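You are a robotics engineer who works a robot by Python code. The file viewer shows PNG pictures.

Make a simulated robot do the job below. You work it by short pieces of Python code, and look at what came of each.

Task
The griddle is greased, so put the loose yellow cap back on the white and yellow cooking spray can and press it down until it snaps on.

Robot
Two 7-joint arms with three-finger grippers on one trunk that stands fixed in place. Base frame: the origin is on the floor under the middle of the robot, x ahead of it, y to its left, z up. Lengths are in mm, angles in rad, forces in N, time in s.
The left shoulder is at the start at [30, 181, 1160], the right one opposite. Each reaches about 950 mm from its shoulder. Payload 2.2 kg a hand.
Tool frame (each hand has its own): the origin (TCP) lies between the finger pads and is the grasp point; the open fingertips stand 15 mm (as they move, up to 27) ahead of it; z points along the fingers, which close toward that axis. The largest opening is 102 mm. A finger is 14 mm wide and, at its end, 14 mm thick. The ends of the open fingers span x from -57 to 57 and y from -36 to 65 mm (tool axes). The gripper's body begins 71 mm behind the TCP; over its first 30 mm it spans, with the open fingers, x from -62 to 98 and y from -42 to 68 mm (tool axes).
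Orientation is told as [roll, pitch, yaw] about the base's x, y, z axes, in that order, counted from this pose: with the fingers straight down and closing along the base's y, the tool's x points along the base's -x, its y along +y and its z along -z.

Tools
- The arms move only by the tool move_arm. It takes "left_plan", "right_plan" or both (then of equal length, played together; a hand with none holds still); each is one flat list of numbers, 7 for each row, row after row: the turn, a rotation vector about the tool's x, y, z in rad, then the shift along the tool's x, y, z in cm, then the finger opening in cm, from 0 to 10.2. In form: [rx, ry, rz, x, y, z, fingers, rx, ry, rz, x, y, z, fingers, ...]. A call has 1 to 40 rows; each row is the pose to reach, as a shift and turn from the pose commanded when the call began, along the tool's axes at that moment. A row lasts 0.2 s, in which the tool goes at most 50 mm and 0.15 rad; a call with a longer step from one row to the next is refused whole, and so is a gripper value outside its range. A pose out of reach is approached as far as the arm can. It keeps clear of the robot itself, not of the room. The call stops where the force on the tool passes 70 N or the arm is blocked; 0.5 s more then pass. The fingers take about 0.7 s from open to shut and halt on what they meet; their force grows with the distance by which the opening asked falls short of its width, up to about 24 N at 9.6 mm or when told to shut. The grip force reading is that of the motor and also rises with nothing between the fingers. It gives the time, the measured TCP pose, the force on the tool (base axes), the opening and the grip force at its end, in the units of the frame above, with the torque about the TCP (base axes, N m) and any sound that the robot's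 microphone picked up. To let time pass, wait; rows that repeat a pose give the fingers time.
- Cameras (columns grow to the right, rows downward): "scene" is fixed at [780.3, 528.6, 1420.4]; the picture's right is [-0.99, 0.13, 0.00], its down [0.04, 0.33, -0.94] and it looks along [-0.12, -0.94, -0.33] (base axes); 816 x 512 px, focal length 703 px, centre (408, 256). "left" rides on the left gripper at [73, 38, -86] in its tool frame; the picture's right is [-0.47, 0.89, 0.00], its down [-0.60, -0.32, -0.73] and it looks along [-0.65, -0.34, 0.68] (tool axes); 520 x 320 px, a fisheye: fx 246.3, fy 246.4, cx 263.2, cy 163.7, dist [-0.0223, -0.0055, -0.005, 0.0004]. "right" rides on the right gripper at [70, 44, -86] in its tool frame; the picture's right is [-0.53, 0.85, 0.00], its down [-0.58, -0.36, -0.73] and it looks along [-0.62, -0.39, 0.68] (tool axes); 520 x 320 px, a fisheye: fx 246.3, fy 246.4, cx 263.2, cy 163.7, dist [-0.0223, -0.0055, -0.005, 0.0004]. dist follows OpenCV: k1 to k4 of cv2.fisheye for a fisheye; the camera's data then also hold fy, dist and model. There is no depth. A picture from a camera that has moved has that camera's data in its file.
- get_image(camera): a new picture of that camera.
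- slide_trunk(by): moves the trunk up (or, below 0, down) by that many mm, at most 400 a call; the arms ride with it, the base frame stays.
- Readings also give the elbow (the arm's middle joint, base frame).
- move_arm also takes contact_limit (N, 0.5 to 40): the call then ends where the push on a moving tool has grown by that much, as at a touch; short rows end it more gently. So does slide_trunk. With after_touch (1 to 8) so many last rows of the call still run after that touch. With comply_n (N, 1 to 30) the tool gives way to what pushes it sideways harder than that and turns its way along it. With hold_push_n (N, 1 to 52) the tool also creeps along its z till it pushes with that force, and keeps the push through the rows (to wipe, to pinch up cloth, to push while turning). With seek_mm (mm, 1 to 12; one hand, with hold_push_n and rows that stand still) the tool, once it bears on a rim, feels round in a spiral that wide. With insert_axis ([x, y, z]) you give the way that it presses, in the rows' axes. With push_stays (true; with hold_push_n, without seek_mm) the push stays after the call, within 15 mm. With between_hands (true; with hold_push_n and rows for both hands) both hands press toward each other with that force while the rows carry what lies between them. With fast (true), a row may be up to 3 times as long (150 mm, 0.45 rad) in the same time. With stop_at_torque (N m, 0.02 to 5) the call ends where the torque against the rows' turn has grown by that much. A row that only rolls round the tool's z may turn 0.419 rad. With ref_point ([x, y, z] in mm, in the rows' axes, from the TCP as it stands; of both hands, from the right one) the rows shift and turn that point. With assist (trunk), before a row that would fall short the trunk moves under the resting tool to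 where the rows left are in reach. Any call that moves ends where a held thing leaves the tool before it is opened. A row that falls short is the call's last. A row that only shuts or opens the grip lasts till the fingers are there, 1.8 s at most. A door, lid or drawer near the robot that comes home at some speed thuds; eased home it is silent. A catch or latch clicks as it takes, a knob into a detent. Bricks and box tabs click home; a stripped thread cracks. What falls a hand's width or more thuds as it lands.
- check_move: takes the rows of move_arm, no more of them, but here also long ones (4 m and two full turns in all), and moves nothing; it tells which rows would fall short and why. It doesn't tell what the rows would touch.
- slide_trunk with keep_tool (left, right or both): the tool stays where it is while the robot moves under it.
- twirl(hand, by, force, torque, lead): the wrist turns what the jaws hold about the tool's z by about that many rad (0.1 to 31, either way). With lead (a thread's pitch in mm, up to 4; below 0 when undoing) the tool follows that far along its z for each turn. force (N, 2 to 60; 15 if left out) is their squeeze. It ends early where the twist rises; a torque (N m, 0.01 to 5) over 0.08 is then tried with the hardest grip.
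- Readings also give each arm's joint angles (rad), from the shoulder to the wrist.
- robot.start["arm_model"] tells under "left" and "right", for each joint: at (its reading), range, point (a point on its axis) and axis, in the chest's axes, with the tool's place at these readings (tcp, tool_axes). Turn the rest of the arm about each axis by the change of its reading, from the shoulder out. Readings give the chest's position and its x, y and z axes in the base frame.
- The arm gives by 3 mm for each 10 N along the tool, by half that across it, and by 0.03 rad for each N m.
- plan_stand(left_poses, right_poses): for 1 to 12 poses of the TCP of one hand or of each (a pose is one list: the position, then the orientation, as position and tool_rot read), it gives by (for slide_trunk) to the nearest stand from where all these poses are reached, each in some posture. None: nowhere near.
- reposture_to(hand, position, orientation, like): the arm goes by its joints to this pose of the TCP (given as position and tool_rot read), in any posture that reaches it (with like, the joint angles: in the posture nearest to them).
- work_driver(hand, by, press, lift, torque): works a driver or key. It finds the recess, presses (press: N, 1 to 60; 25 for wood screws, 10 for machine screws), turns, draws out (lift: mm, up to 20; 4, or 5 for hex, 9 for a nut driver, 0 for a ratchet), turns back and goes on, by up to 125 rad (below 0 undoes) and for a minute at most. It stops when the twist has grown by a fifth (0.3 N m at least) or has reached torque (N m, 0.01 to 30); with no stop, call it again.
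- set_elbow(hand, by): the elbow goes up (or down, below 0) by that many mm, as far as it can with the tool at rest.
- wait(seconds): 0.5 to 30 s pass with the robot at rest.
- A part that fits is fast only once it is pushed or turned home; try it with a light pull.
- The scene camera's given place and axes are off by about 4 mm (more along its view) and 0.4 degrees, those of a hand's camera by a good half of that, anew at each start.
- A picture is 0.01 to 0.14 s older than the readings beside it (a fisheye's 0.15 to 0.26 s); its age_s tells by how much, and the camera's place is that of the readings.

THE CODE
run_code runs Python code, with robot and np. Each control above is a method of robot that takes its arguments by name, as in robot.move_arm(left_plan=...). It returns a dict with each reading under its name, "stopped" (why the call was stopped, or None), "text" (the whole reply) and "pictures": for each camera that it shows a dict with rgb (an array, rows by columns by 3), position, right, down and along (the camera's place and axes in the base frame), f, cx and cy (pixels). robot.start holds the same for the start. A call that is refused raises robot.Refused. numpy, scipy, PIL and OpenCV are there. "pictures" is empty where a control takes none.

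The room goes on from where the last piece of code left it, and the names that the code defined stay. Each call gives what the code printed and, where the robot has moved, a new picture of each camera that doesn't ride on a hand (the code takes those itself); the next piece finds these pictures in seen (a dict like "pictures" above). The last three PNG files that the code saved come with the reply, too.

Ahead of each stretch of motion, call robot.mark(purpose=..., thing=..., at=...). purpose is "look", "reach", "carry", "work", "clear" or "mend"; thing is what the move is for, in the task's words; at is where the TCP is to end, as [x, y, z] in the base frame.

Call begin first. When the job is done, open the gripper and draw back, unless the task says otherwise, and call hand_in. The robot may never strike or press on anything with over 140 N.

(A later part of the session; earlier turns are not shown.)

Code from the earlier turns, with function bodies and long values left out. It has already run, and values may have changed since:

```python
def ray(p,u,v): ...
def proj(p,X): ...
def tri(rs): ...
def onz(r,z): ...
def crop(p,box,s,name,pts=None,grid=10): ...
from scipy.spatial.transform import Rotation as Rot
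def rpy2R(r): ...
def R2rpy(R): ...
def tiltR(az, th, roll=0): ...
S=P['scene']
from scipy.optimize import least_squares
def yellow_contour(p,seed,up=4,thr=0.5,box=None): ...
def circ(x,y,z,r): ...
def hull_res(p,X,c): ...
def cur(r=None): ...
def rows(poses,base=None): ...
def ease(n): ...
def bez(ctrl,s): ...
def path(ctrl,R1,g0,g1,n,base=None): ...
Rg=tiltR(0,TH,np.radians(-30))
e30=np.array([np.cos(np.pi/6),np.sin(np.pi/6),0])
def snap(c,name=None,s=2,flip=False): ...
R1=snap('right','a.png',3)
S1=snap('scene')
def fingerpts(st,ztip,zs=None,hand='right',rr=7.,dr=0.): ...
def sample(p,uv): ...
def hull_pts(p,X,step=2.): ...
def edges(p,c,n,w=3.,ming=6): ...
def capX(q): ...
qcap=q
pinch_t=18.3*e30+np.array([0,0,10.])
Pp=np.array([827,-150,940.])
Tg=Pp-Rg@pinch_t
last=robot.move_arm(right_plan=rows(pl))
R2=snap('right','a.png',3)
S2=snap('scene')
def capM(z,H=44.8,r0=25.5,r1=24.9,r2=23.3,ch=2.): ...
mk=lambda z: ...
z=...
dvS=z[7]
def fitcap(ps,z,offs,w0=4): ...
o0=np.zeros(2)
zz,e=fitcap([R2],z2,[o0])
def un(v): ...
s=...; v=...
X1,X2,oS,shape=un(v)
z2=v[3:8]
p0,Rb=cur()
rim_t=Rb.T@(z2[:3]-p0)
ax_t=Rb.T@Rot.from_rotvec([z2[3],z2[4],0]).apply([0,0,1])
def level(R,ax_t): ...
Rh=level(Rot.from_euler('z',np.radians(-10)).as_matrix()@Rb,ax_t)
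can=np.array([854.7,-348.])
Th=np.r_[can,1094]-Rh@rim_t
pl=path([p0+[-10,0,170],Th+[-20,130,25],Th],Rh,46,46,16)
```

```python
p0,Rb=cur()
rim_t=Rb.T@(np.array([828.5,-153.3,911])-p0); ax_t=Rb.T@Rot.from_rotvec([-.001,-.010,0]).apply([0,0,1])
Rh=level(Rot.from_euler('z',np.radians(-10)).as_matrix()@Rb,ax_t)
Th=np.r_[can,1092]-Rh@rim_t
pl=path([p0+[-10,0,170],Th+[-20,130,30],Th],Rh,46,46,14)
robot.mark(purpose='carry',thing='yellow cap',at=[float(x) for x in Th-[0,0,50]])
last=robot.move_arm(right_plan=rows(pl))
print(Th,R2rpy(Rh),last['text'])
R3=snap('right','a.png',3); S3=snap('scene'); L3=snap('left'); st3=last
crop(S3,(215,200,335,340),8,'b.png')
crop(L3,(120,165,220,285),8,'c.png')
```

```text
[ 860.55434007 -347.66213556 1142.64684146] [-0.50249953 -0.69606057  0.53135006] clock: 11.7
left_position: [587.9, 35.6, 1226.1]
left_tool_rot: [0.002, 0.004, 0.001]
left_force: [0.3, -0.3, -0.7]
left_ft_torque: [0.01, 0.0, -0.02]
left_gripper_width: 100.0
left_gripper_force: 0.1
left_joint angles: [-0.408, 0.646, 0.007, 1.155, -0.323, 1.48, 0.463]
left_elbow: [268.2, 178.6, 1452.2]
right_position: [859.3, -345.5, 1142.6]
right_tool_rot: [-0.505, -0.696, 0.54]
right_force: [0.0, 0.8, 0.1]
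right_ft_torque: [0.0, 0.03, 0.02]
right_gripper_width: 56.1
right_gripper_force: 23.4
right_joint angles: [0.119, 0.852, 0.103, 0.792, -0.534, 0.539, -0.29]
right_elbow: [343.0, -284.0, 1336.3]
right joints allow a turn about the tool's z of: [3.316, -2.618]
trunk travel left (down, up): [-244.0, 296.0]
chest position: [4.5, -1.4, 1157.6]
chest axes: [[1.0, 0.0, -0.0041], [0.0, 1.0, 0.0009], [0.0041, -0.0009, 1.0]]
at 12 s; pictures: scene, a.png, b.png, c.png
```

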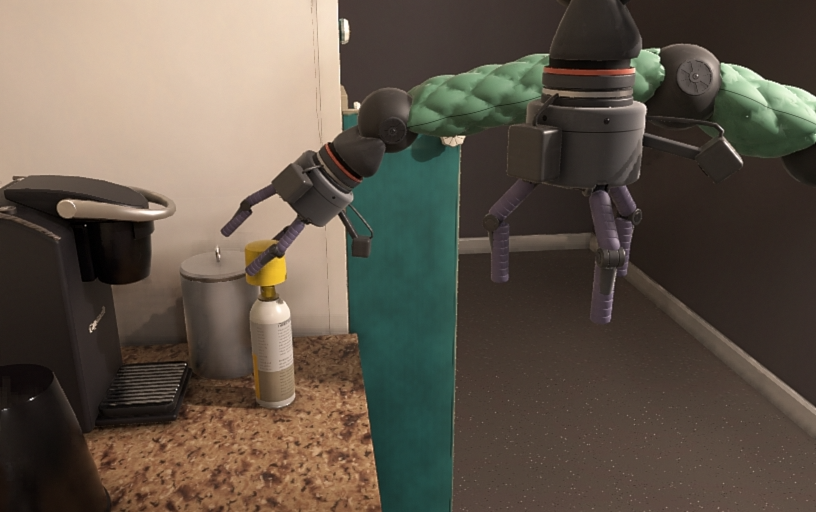

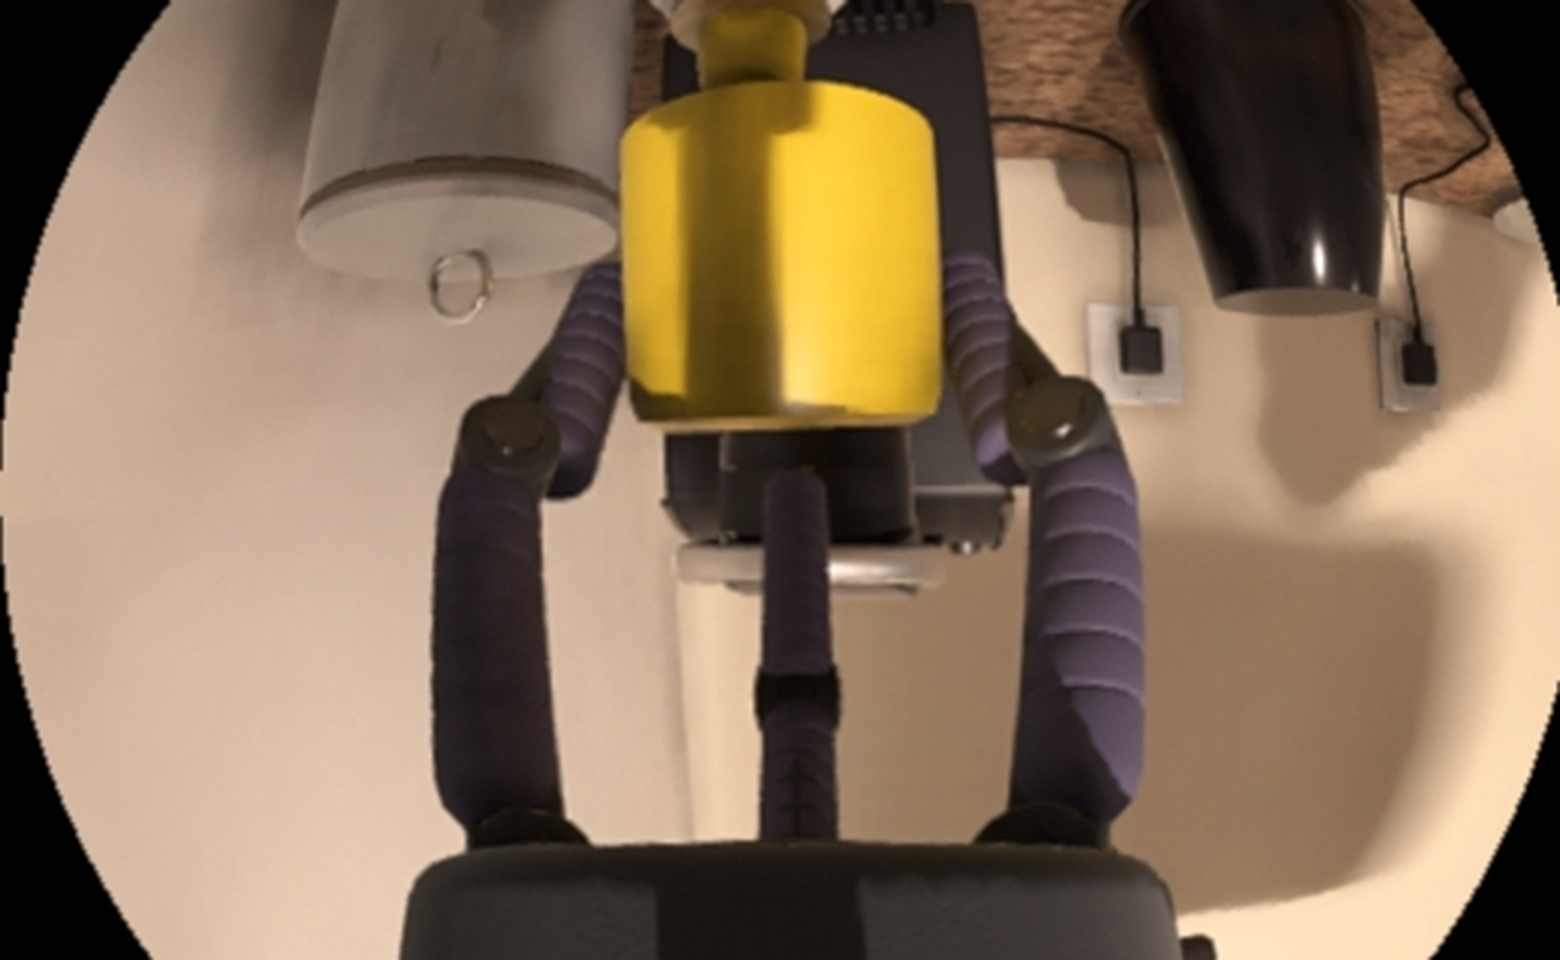

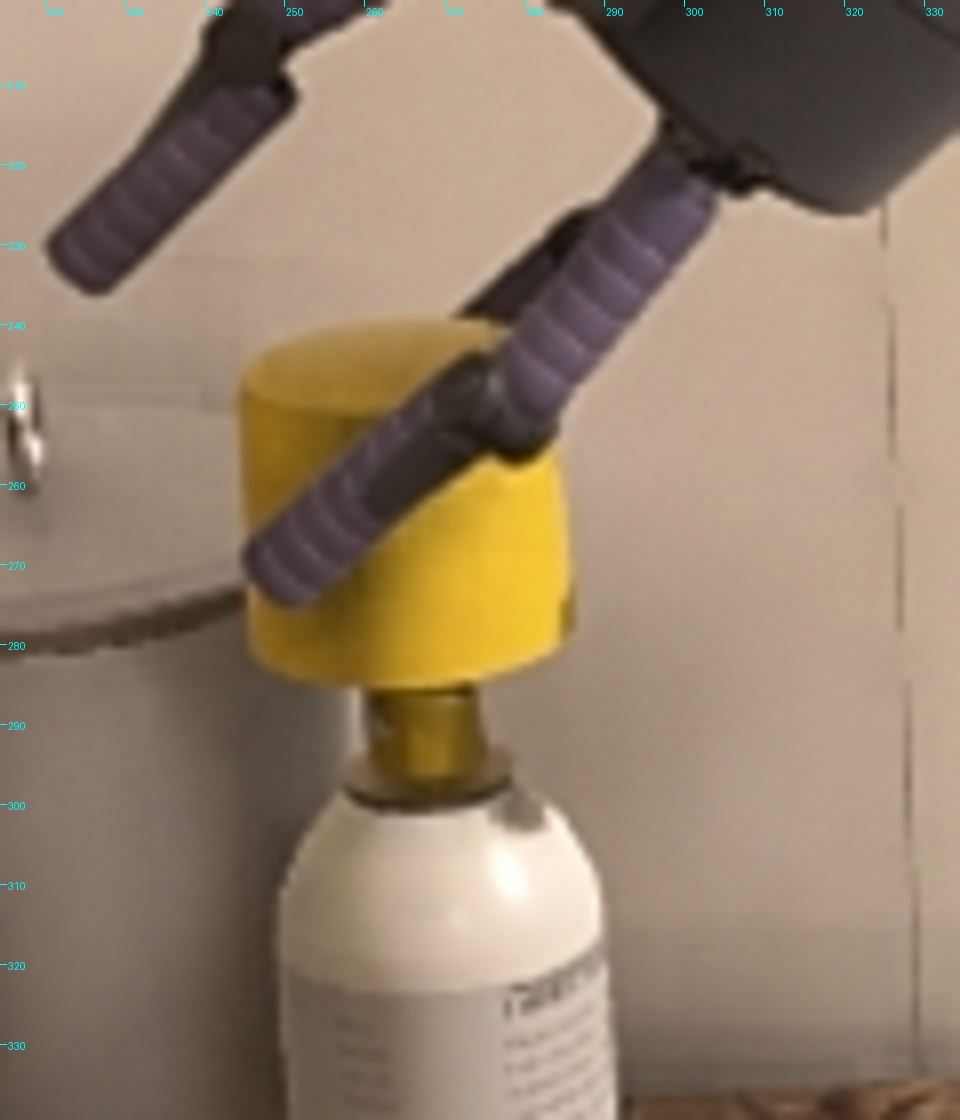

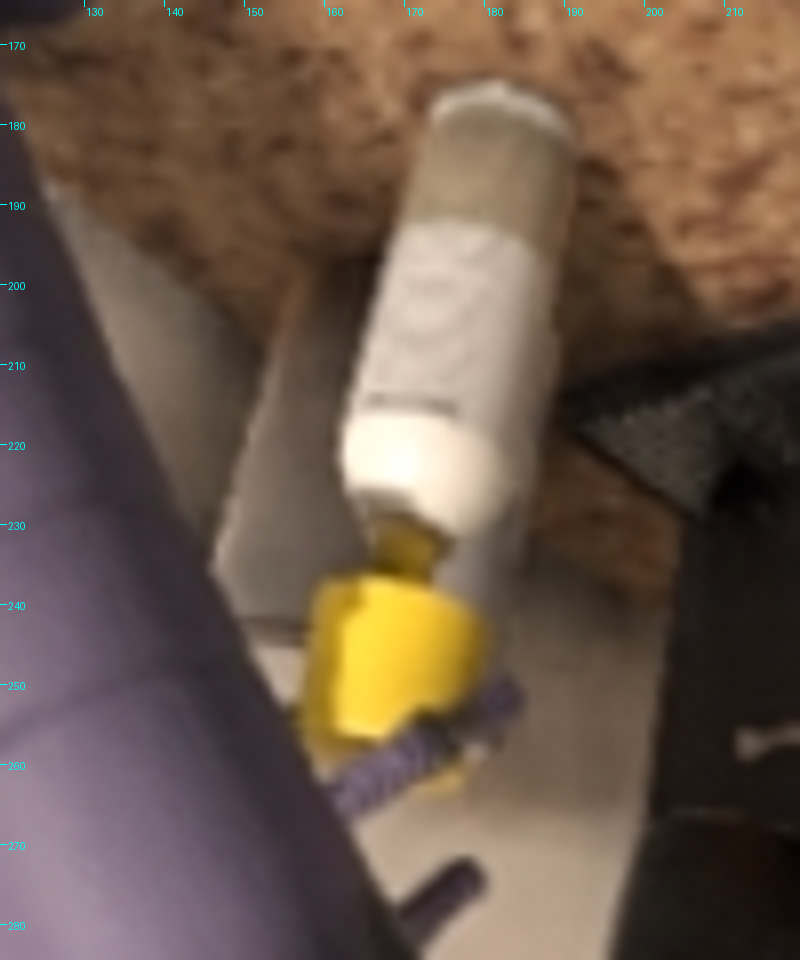

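```python
def edge_u(p,u,v,w=3):
    e=edges(p,np.array([[u,v]],float),np.array([[1.,0]]),w=w,ming=2)
    return e[0,0] if len(e) else np.nan
def azm(p,v,ul,ur,ref,w=3,tag=''):
    a=[];us=[]
    for u in (ul,ur):
        uu=edge_u(p,u,v,w); us.append(uu)
        o,d=ray(p,uu,v); a.append(np.arctan2(d[1],d[0]))
    D=np.linalg.norm(ref-o[:2]); a0=np.arctan2(*(ref-o[:2])[::-1])
    zz=o[2]+d[2]/np.hypot(d[0],d[1])*D*np.cos((a[0]-a[1])/2)
    print(tag,v,np.round(us,1),'z %.1f off %.2f R %.2f'%(zz,(np.mean(a)-a0)*D,abs(np.sin((a[0]-a[1])/2))*D))
print('scene (off + = +x)')
for v in (257,260,263,277,279): azm(S3,v,244.5+(v-250)*.04,284.3+(v-255)*.09,can,tag='cap')
for v in (288,291): azm(S3,v,260.3,275,can,w=2,tag='nozzle')
for v in (305,310,315,320,325,330,340,350,360,380,390): azm(S3,v,249.5+(v-315)*.075+(3 if v==305 else 0),290.3+(v-315)*.055-(3 if v==305 else 0),can,tag='can')
print('right (off + = +y)')
for v in (50,55,60,70,80,95,110,125): azm(R3,v,207+(v-50)*.025,311+(v-50)*.035,can,tag='cap')
for v in (10,14,18,22): azm(R3,v,233,268.5,can,tag='nozzle')
for v in (1,3,5): azm(R3,v,223.5,277,can,tag='cup')
crop(R3,(195,0,325,70),9,'a.png')
```

```text
scene (off + = +x)
cap 257 [244.6 282.1] z 1119.2 off 1.90 R 23.70
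cap 260 [244.7 284.6] z 1114.9 off 0.51 R 25.24
cap 263 [245.  285.2] z 1110.7 off 0.15 R 25.50
cap 277 [245.4 284.5] z 1091.3 off 1.67 R 24.96
cap 279 [245.5 284.5] z 1088.5 off 1.81 R 24.92
nozzle 288 [259.9 274.4] z 1076.7 off -0.04 R 9.32
nozzle 291 [260.1 275. ] z 1072.4 off -0.29 R 9.59
can 305 [252. 287.] z 1051.3 off -1.57 R 22.70
can 310 [249.9 289.4] z 1043.9 off -1.45 R 25.68
can 315 [249.3 289.7] z 1036.6 off -0.77 R 26.32
can 320 [249.3 290.6] z 1029.2 off -0.87 R 26.97
can 325 [249.4 290.7] z 1021.9 off -0.58 R 26.97
can 330 [249.4 291.3] z 1014.4 off -0.55 R 27.50
can 340 [250.6 291.7] z 999.5 off -0.60 R 27.12
can 350 [251.5 292.4] z 984.4 off -0.79 R 27.13
can 360 [252.5 293. ] z 969.2 off -0.85 R 27.00
can 380 [253.8 294.3] z 938.3 off -0.71 R 27.28
can 390 [253.9 294.6] z 922.6 off -0.10 R 27.55
right (off + = +y)
cap 50 [206.4 310.8] z 1094.1 off 1.40 R 25.04
cap 55 [206.5 311.2] z 1096.7 off 1.47 R 24.96
cap 60 [206.4 311.6] z 1099.3 off 1.48 R 24.95
cap 70 [206.7 312.3] z 1104.3 off 1.60 R 24.85
cap 80 [207.  312.7] z 1109.2 off 1.62 R 24.69
cap 95 [206.9 313. ] z 1116.3 off 1.51 R 24.56
cap 110 [207.5 313.3] z 1123.2 off 1.54 R 24.36
cap 125 [207.9 313.2] z 1130.0 off 1.43 R 24.18
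nozzle 10 [232.  268.1] z 1068.7 off -2.43 R 9.23
nozzle 14 [232.4 268.5] z 1071.3 off -2.25 R 9.17
nozzle 18 [231.6 267.9] z 1073.8 off -2.62 R 9.16
nozzle 22 [231.6 267.7] z 1076.3 off -2.70 R 9.05
cup 1 [223.9 275.6] z 1063.1 off -2.55 R 13.44
cup 3 [223.1 278.6] z 1064.6 off -1.99 R 14.36
cup 5 [221.3 277.4] z 1066.0 off -2.78 R 14.47
at 12 s; pictures: a.png
```

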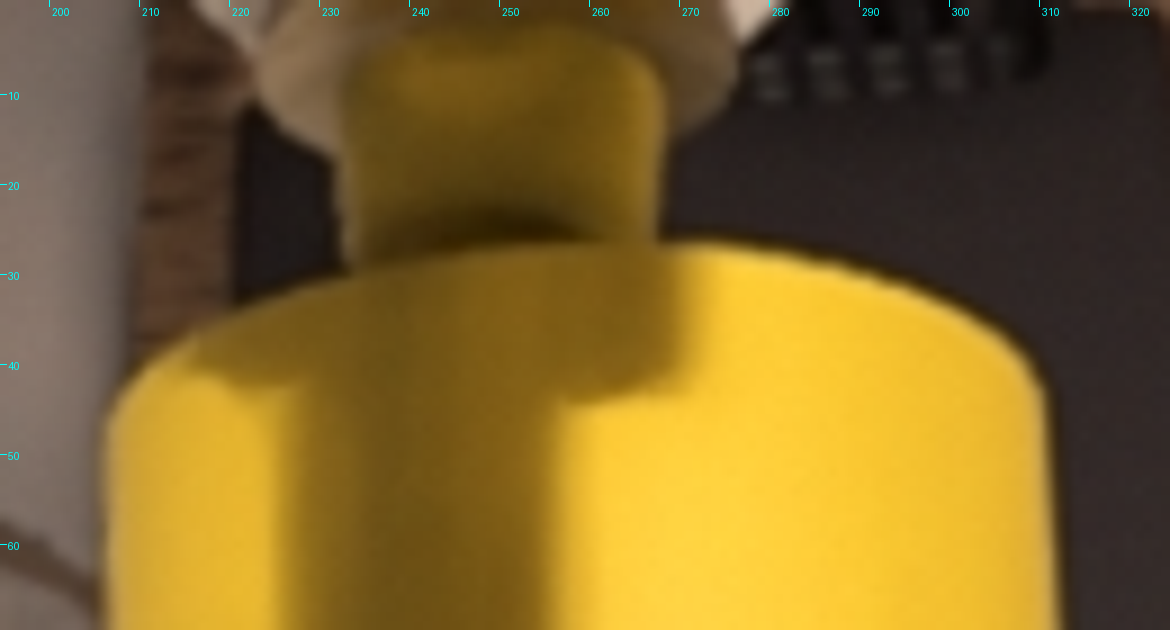

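```python
def side(p,pts,ref,w=2.5):
    out=[]
    for u,v in pts:
        uu=edge_u(p,u,v,w); o,d=ray(p,uu,v); D=np.linalg.norm(ref-o[:2]); a0=np.arctan2(*(ref-o[:2])[::-1])
        out.append((o[2]+d[2]/np.hypot(d[0],d[1])*D,np.sin(np.arctan2(d[1],d[0])-a0)*D))
    return np.array(out)
l=side(S3,[(244.5+(v-250)*.04,v) for v in list(range(250,266,2))+[276,277,278]],can); r_=side(S3,[(284.3+(v-255)*.09,v) for v in range(260,274,2)],can)
print(l.round(2).T,r_.round(2).T)
capoff=(np.polyval(np.polyfit(l[:,0],l[:,1],1),1105)+np.polyval(np.polyfit(r_[:,0],r_[:,1],1),1105))/2
print(capoff)
def nrm(p): d=can-p['position'][:2]; d/=np.linalg.norm(d); return np.array([-d[1],d[0]])
dl=np.linalg.solve(np.array([nrm(S3),nrm(R3)]),[np.clip(-0.7-capoff,-1.5,0),-4.1]); print(dl)
p0,Rb=cur()
T1=p0+np.r_[dl,-36]
pl=path([p0+np.r_[dl,-8],p0+np.r_[dl,-22],T1],Rb,46,46,9)
last=robot.move_arm(right_plan=rows(pl),contact_limit=3)
print(T1,last['text'])
R4=snap('right'); S4=snap('scene'); st4=last
crop(S4,(215,220,335,360),8,'b.png'); crop(R4,(185,0,335,150),7,'a.png')
```

```text
[[1132.1  1129.4  1126.7  1123.99 1121.27 1118.55 1115.82 1113.07 1096.62
  1095.23 1093.83]
 [  25.12   25.22   25.33   25.43   25.53   25.63   25.73   25.58   26.7
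    26.75   26.55]] [[1114.79 1112.   1109.2  1106.43 1103.64 1100.86 1098.08]
 [ -24.85  -25.18  -25.52  -25.33  -25.41  -25.23  -25.04]]
0.4862496474599727
[-0.85007542 -4.01114171]
[ 858.44992458 -349.51114171 1106.6       ] clock: 14.2
left_position: [587.9, 35.6, 1226.1]
left_tool_rot: [0.002, 0.004, 0.001]
left_force: [-0.3, 0.6, -0.1]
left_ft_torque: [-0.03, -0.01, 0.01]
left_gripper_width: 100.0
left_gripper_force: 0.0
left_joint angles: [-0.408, 0.646, 0.009, 1.155, -0.323, 1.48, 0.463]
left_elbow: [268.2, 178.6, 1452.2]
right_position: [859.2, -348.3, 1105.5]
right_tool_rot: [-0.503, -0.694, 0.54]
right_force: [-0.3, -0.5, -0.1]
right_ft_torque: [-0.02, -0.02, 0.02]
right_gripper_width: 56.1
right_gripper_force: 23.7
right_joint angles: [0.141, 0.852, 0.148, 0.819, -0.574, 0.466, -0.25]
right_elbow: [343.8, -290.0, 1324.6]
right joints allow a turn about the tool's z of: [3.316, -2.793]
trunk travel left (down, up): [-244.0, 296.0]
chest position: [4.6, -1.4, 1157.6]
chest axes: [[1.0, 0.0, -0.0041], [0.0, 1.0, 0.0009], [0.0041, -0.0009, 1.0]]
at 14 s; pictures: scene, b.png, a.png
```

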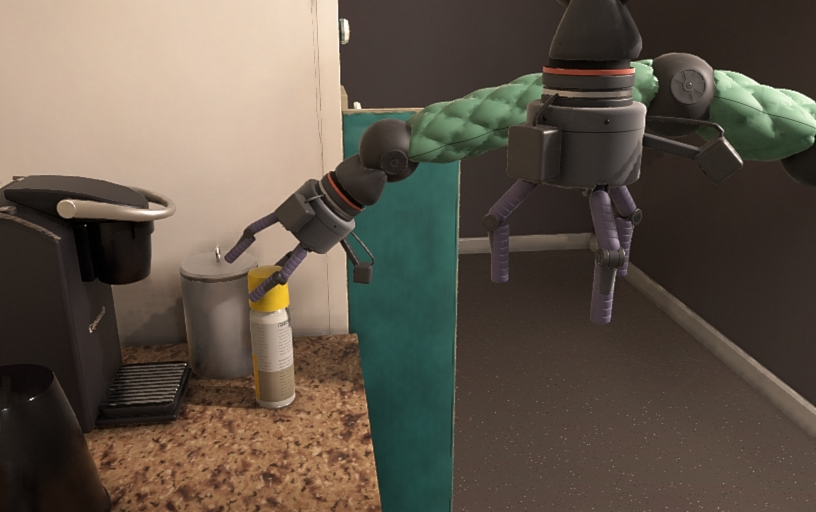

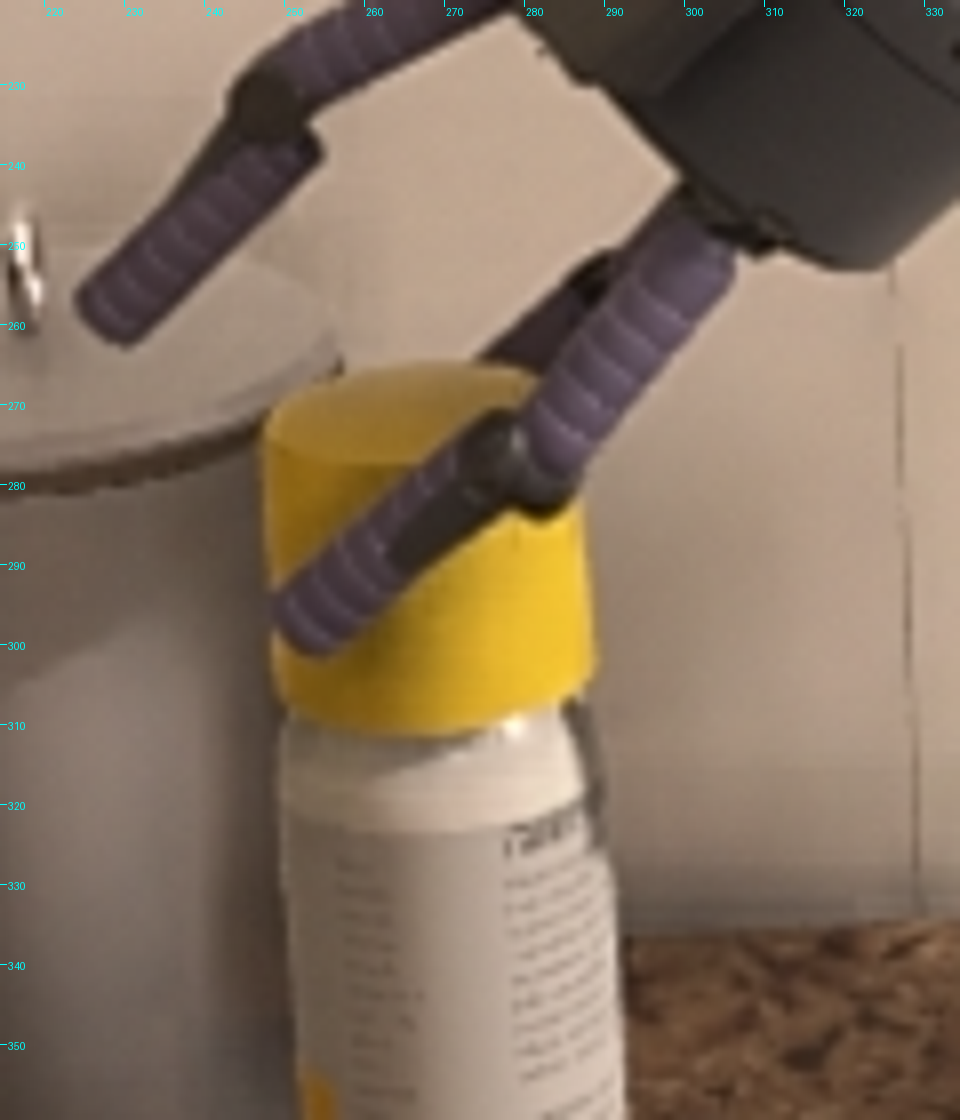

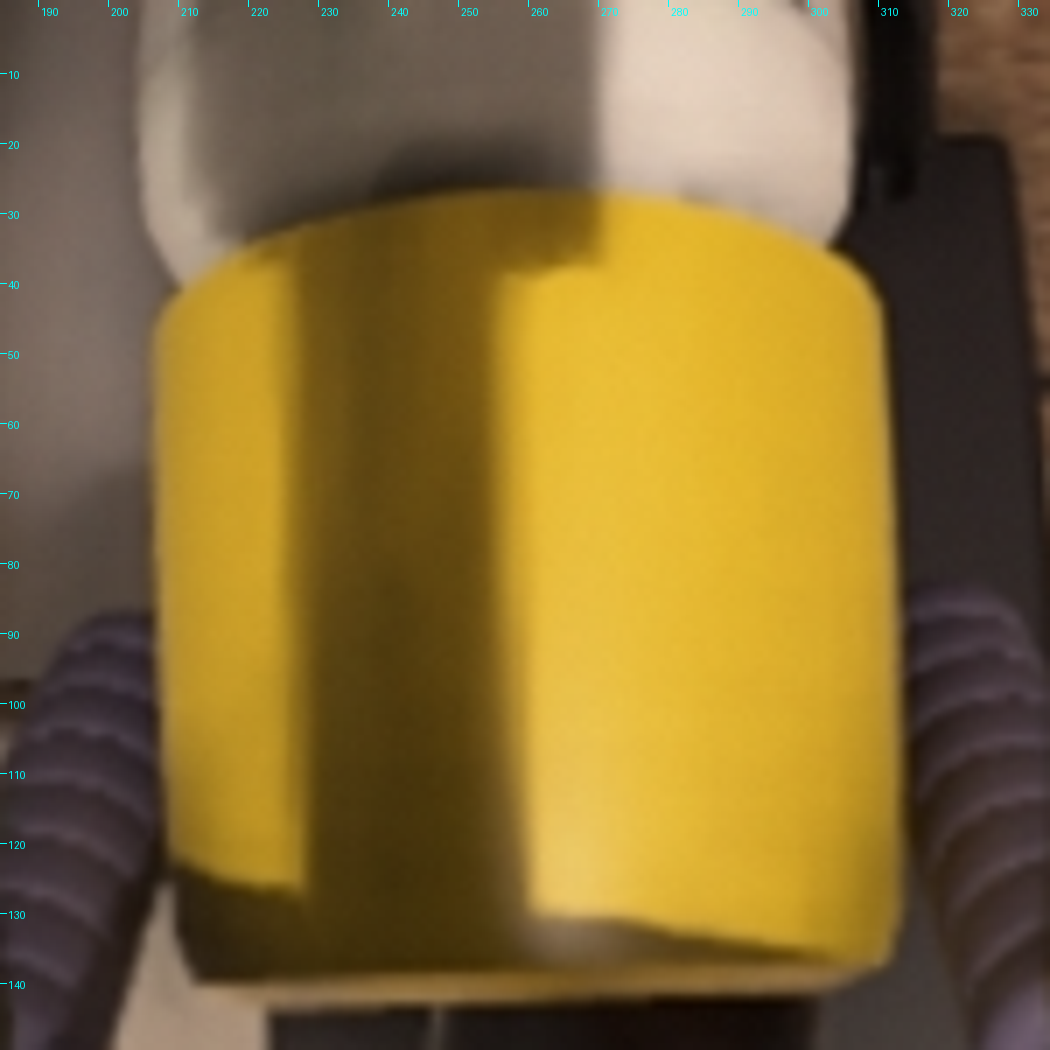

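```python
print('right')
for v in (50,60,70,80,95,110): azm(R4,v,207+(v-50)*.025,311+(v-50)*.035,can,tag='cap')
for v in (2,6,10,14,18,22,26,30): azm(R4,v,204.3,306.3,can,tag='can')
l=side(S4,[(247.5+(v-276)*.04,v) for v in list(range(276,293,2))+[301,302,303]],can); r_=side(S4,[(287.3+(v-282)*.09,v) for v in range(284,302,2)],can)
print(l.round(2).T,r_.round(2).T)
print(np.polyfit(l[:,0]-1070,l[:,1],1),np.polyfit(r_[:,0]-1070,r_[:,1],1))
for pp in (S,S3,S4):
    l=side(pp,[(249.5+(v-318)*.065,v) for v in range(318,352,2)],can); r_=side(pp,[(290.5+(v-318)*.06,v) for v in range(318,352,2)],can)
    print(np.median(l[:,1]),np.median(r_[:,1]))
```

```text
right
cap 50 [206.4 310.8] z 1057.2 off -1.58 R 25.28
cap 60 [206.4 311.6] z 1062.4 off -1.51 R 25.19
cap 70 [206.7 312.1] z 1067.4 off -1.43 R 25.05
cap 80 [206.8 312.7] z 1072.4 off -1.41 R 24.98
cap 95 [206.9 313. ] z 1079.6 off -1.48 R 24.80
cap 110 [207.5 313.3] z 1086.6 off -1.45 R 24.61
can 2 [204.7 305.3] z 1028.9 off -2.87 R 26.17
can 6 [204.5 305.7] z 1031.5 off -2.86 R 26.13
can 10 [204.3 306.3] z 1034.1 off -2.79 R 26.14
can 14 [204.5 305.9] z 1036.6 off -2.88 R 25.81
can 18 [204.5 306.1] z 1039.0 off -2.87 R 25.69
can 22 [204.5 306.3] z 1041.4 off -2.86 R 25.58
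can 26 [204.9 305.9] z 1043.7 off -2.90 R 25.23
can 30 [205.3 305.3] z 1046.0 off -2.99 R 24.84
[[1096.42 1093.62 1090.85 1088.07 1085.28 1082.51 1079.69 1076.84 1074.03
  1061.35 1059.93 1058.51]
 [  24.48   24.33   24.43   24.54   24.64   24.99   24.84   24.44   24.54
    25.26   25.31   25.36]] [[1081.08 1078.23 1075.4  1072.55 1069.69 1066.81 1063.93 1061.08 1058.19]
 [ -26.5   -26.57  -26.39  -26.47  -26.54  -26.88  -26.96  -26.78  -26.85]]
[-2.43094514e-02  2.49806006e+01] [ 2.10128271e-02 -2.66535740e+01]
25.963482617736705 -27.776910753373624
26.359659665703862 -27.778345252222422
26.359659665703862 nan
at 14 s; pictures: none, as the robot has not moved
```

```python
dl=np.linalg.solve(np.array([nrm(S4),nrm(R4)]),[0.1,-1.4]); print(dl)
p0,Rb=cur()
pl=[(p0+np.r_[dl*min(1,k/2),-1.5*k],Rb,46) for k in range(1,15)]
last=robot.move_arm(right_plan=rows(pl),contact_limit=4)
print(last['text'])
R5=snap('right'); S5=snap('scene'); st5=last
crop(S5,(215,220,335,360),8,'b.png'); crop(R5,(185,0,335,150),7,'a.png')
```

```text
[ 0.22513336 -1.47011751]
clock: 16.2
left_position: [587.9, 35.7, 1226.0]
left_tool_rot: [0.002, 0.004, 0.001]
left_force: [0.1, 0.3, 0.0]
left_ft_torque: [0.01, 0.0, 0.01]
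left_gripper_width: 100.0
left_gripper_force: 0.1
left_joint angles: [-0.408, 0.648, 0.007, 1.154, -0.323, 1.48, 0.461]
left_elbow: [267.6, 177.6, 1453.5]
right_position: [859.2, -349.7, 1100.9]
right_tool_rot: [-0.507, -0.7, 0.54]
right_force: [0.6, 0.2, 1.6]
right_ft_torque: [0.0, -0.05, 0.0]
right_gripper_width: 56.1
right_gripper_force: 24.3
right_joint angles: [0.147, 0.853, 0.152, 0.82, -0.574, 0.452, -0.248]
right_elbow: [343.7, -291.0, 1322.5]
right joints allow a turn about the tool's z of: [3.491, -2.618]
trunk travel left (down, up): [-244.0, 296.0]
chest position: [4.4, -1.3, 1157.6]
chest axes: [[1.0, 0.0, -0.004], [0.0, 1.0, 0.0009], [0.004, -0.0009, 1.0]]
stopped in row 7 (right hand): the force on the tool changed by as much as was asked; the commanded pose now lies on the row's line, as far along as the tool got
at 16 s; pictures: scene, b.png, a.png
```

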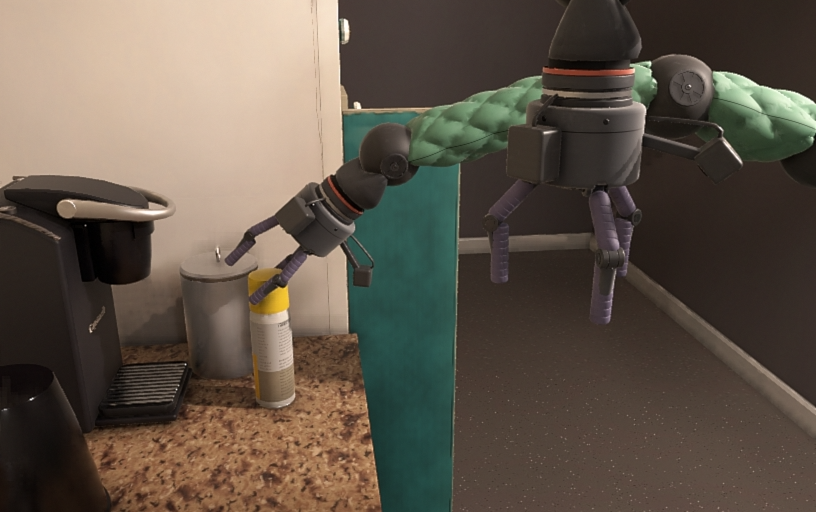

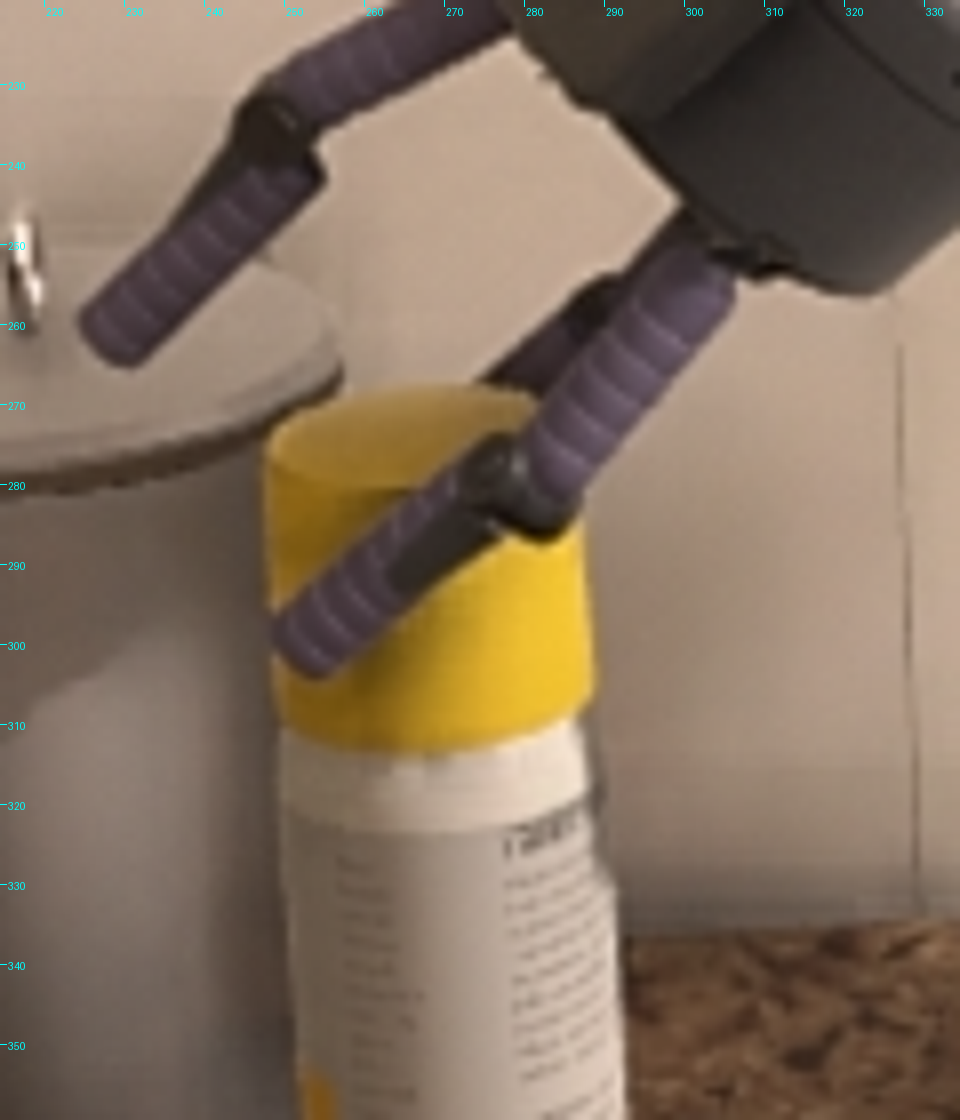

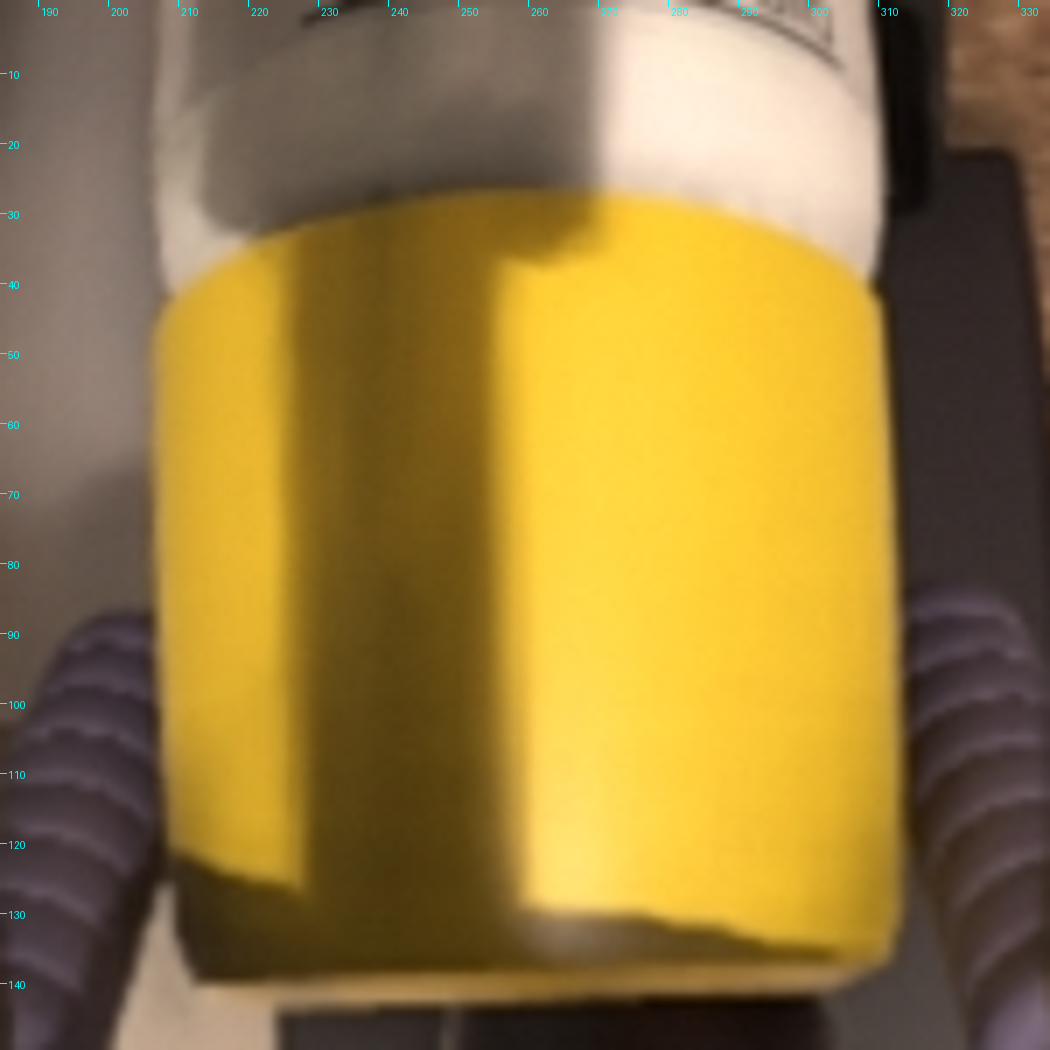

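```python
p0,Rb=cur()
C=Rb@np.diag([.15,.15,.3])@Rb.T
dpress=C@np.array([0,0,-1.]); dpress/=-dpress[2]; print(dpress)
robot.mark(purpose='work',thing='yellow cap',at=[float(x) for x in p0-[0,0,4]])
pl=[(p0+dpress*k,Rb,46) for k in (1,2,3,4,5,6,6)]
last=robot.move_arm(right_plan=rows(pl))
print(last['text'])
R6=snap('right'); S6=snap('scene'); st6=last
crop(S6,(215,220,335,360),8,'b.png'); crop(R6,(185,0,335,150),7,'a.png')
```

```text
[ 0.33854365 -0.05864266 -1.        ]
clock: 17.6
left_position: [586.6, 35.6, 1226.0]
left_tool_rot: [0.002, 0.004, 0.001]
left_force: [-0.3, -0.4, 0.1]
left_ft_torque: [-0.01, 0.01, 0.01]
left_gripper_width: 100.0
left_gripper_force: 0.1
left_joint angles: [-0.408, 0.649, 0.007, 1.152, -0.323, 1.482, 0.461]
left_elbow: [267.6, 177.6, 1453.5]
right_position: [860.4, -350.1, 1101.5]
right_tool_rot: [-0.501, -0.697, 0.535]
right_force: [-1.3, -0.8, 6.5]
right_ft_torque: [0.0, 0.08, 0.0]
right_gripper_width: 56.1
right_gripper_force: 23.4
right_joint angles: [0.147, 0.874, 0.138, 0.801, -0.557, 0.469, -0.267]
right_elbow: [349.8, -292.0, 1319.0]
right joints allow a turn about the tool's z of: [3.491, -2.793]
trunk travel left (down, up): [-244.0, 296.0]
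chest position: [3.4, -0.8, 1158.4]
chest axes: [[1.0, 0.0, -0.0031], [0.0, 1.0, 0.0005], [0.0031, -0.0005, 1.0]]
at 18 s; pictures: scene, b.png, a.png
```

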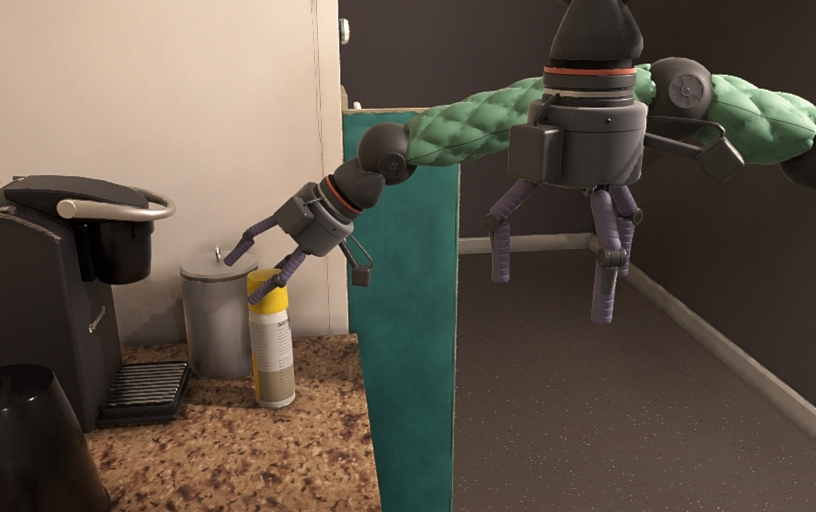

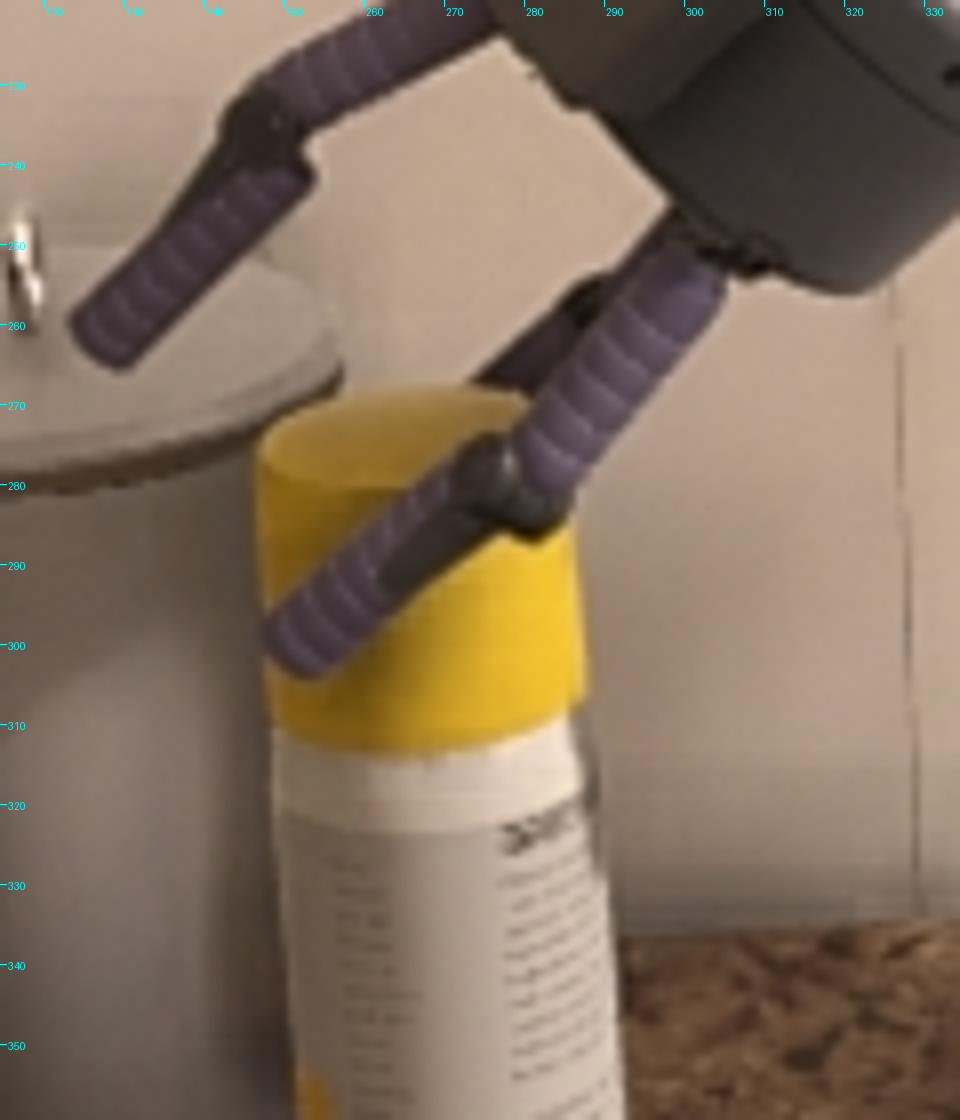

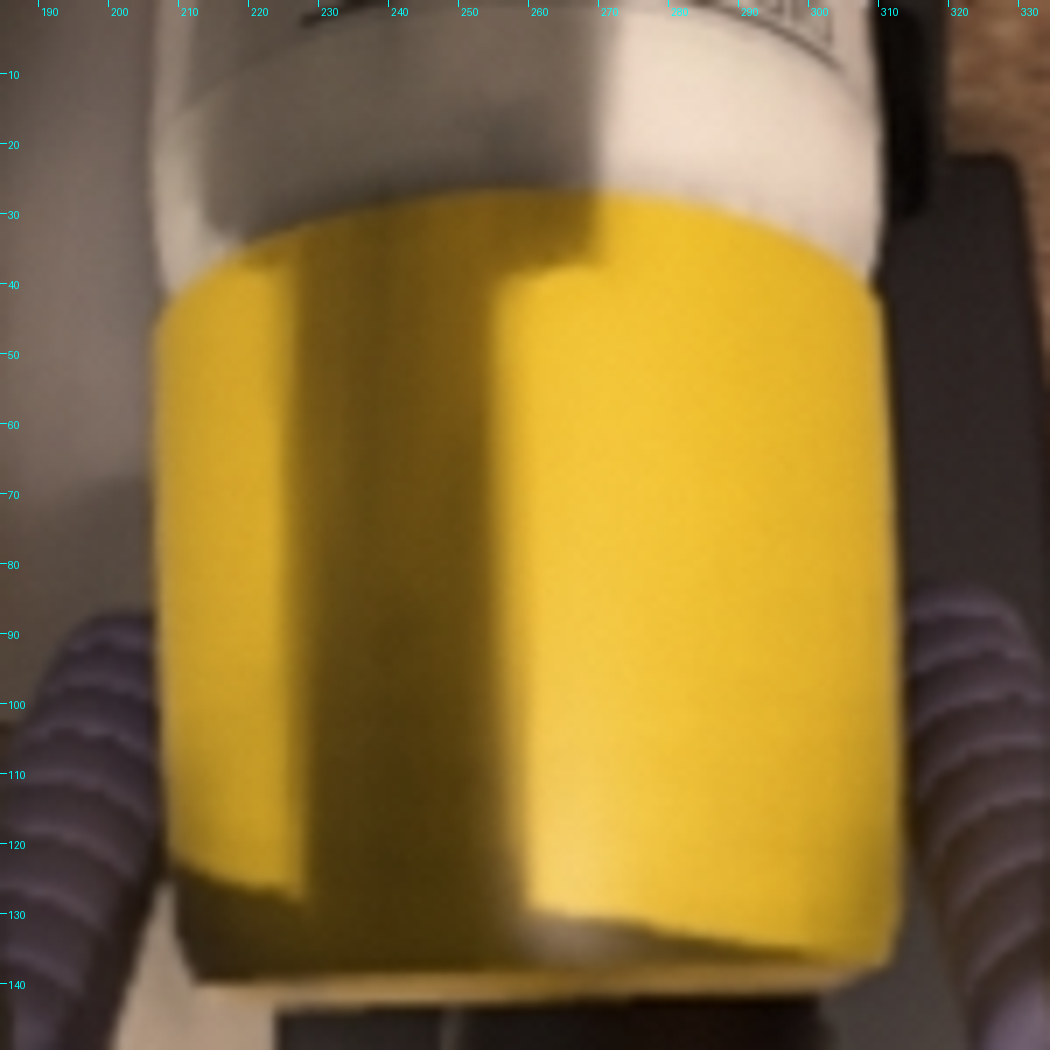

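```python
p0,Rb=cur()
pl=[(p0+np.r_[np.array([-1.5,.5])*min(1,k/4),-k],Rb,46) for k in (2,4,6,8,10,12,12)]
last=robot.move_arm(right_plan=rows(pl))
print(last['text'])
R7=snap('right'); S7=snap('scene'); st7=last
crop(S7,(215,240,335,420),6,'b.png'); crop(R7,(185,0,335,150),7,'a.png')
```

```text
clock: 19.1
left_position: [585.2, 35.2, 1225.8]
left_tool_rot: [0.002, 0.004, 0.001]
left_force: [0.2, -0.6, -0.6]
left_ft_torque: [-0.01, 0.01, -0.02]
left_gripper_width: 100.0
left_gripper_force: 0.0
left_joint angles: [-0.408, 0.651, 0.007, 1.148, -0.323, 1.482, 0.461]
left_elbow: [264.3, 179.3, 1449.8]
right_position: [859.0, -350.3, 1099.5]
right_tool_rot: [-0.505, -0.705, 0.537]
right_force: [-0.9, 0.7, 19.1]
right_ft_torque: [0.13, 0.14, 0.05]
right_gripper_width: 56.1
right_gripper_force: 23.8
right_joint angles: [0.15, 0.867, 0.148, 0.81, -0.567, 0.45, -0.253]
right_elbow: [346.4, -291.8, 1320.1]
right joints allow a turn about the tool's z of: [3.491, -2.793]
trunk travel left (down, up): [-244.0, 296.0]
chest position: [2.9, 0.6, 1159.9]
chest axes: [[1.0, 0.0, -0.002], [0.0, 1.0, -0.0001], [0.002, 0.0001, 1.0]]
heard: snap
at 19 s; pictures: scene, b.png, a.png
```

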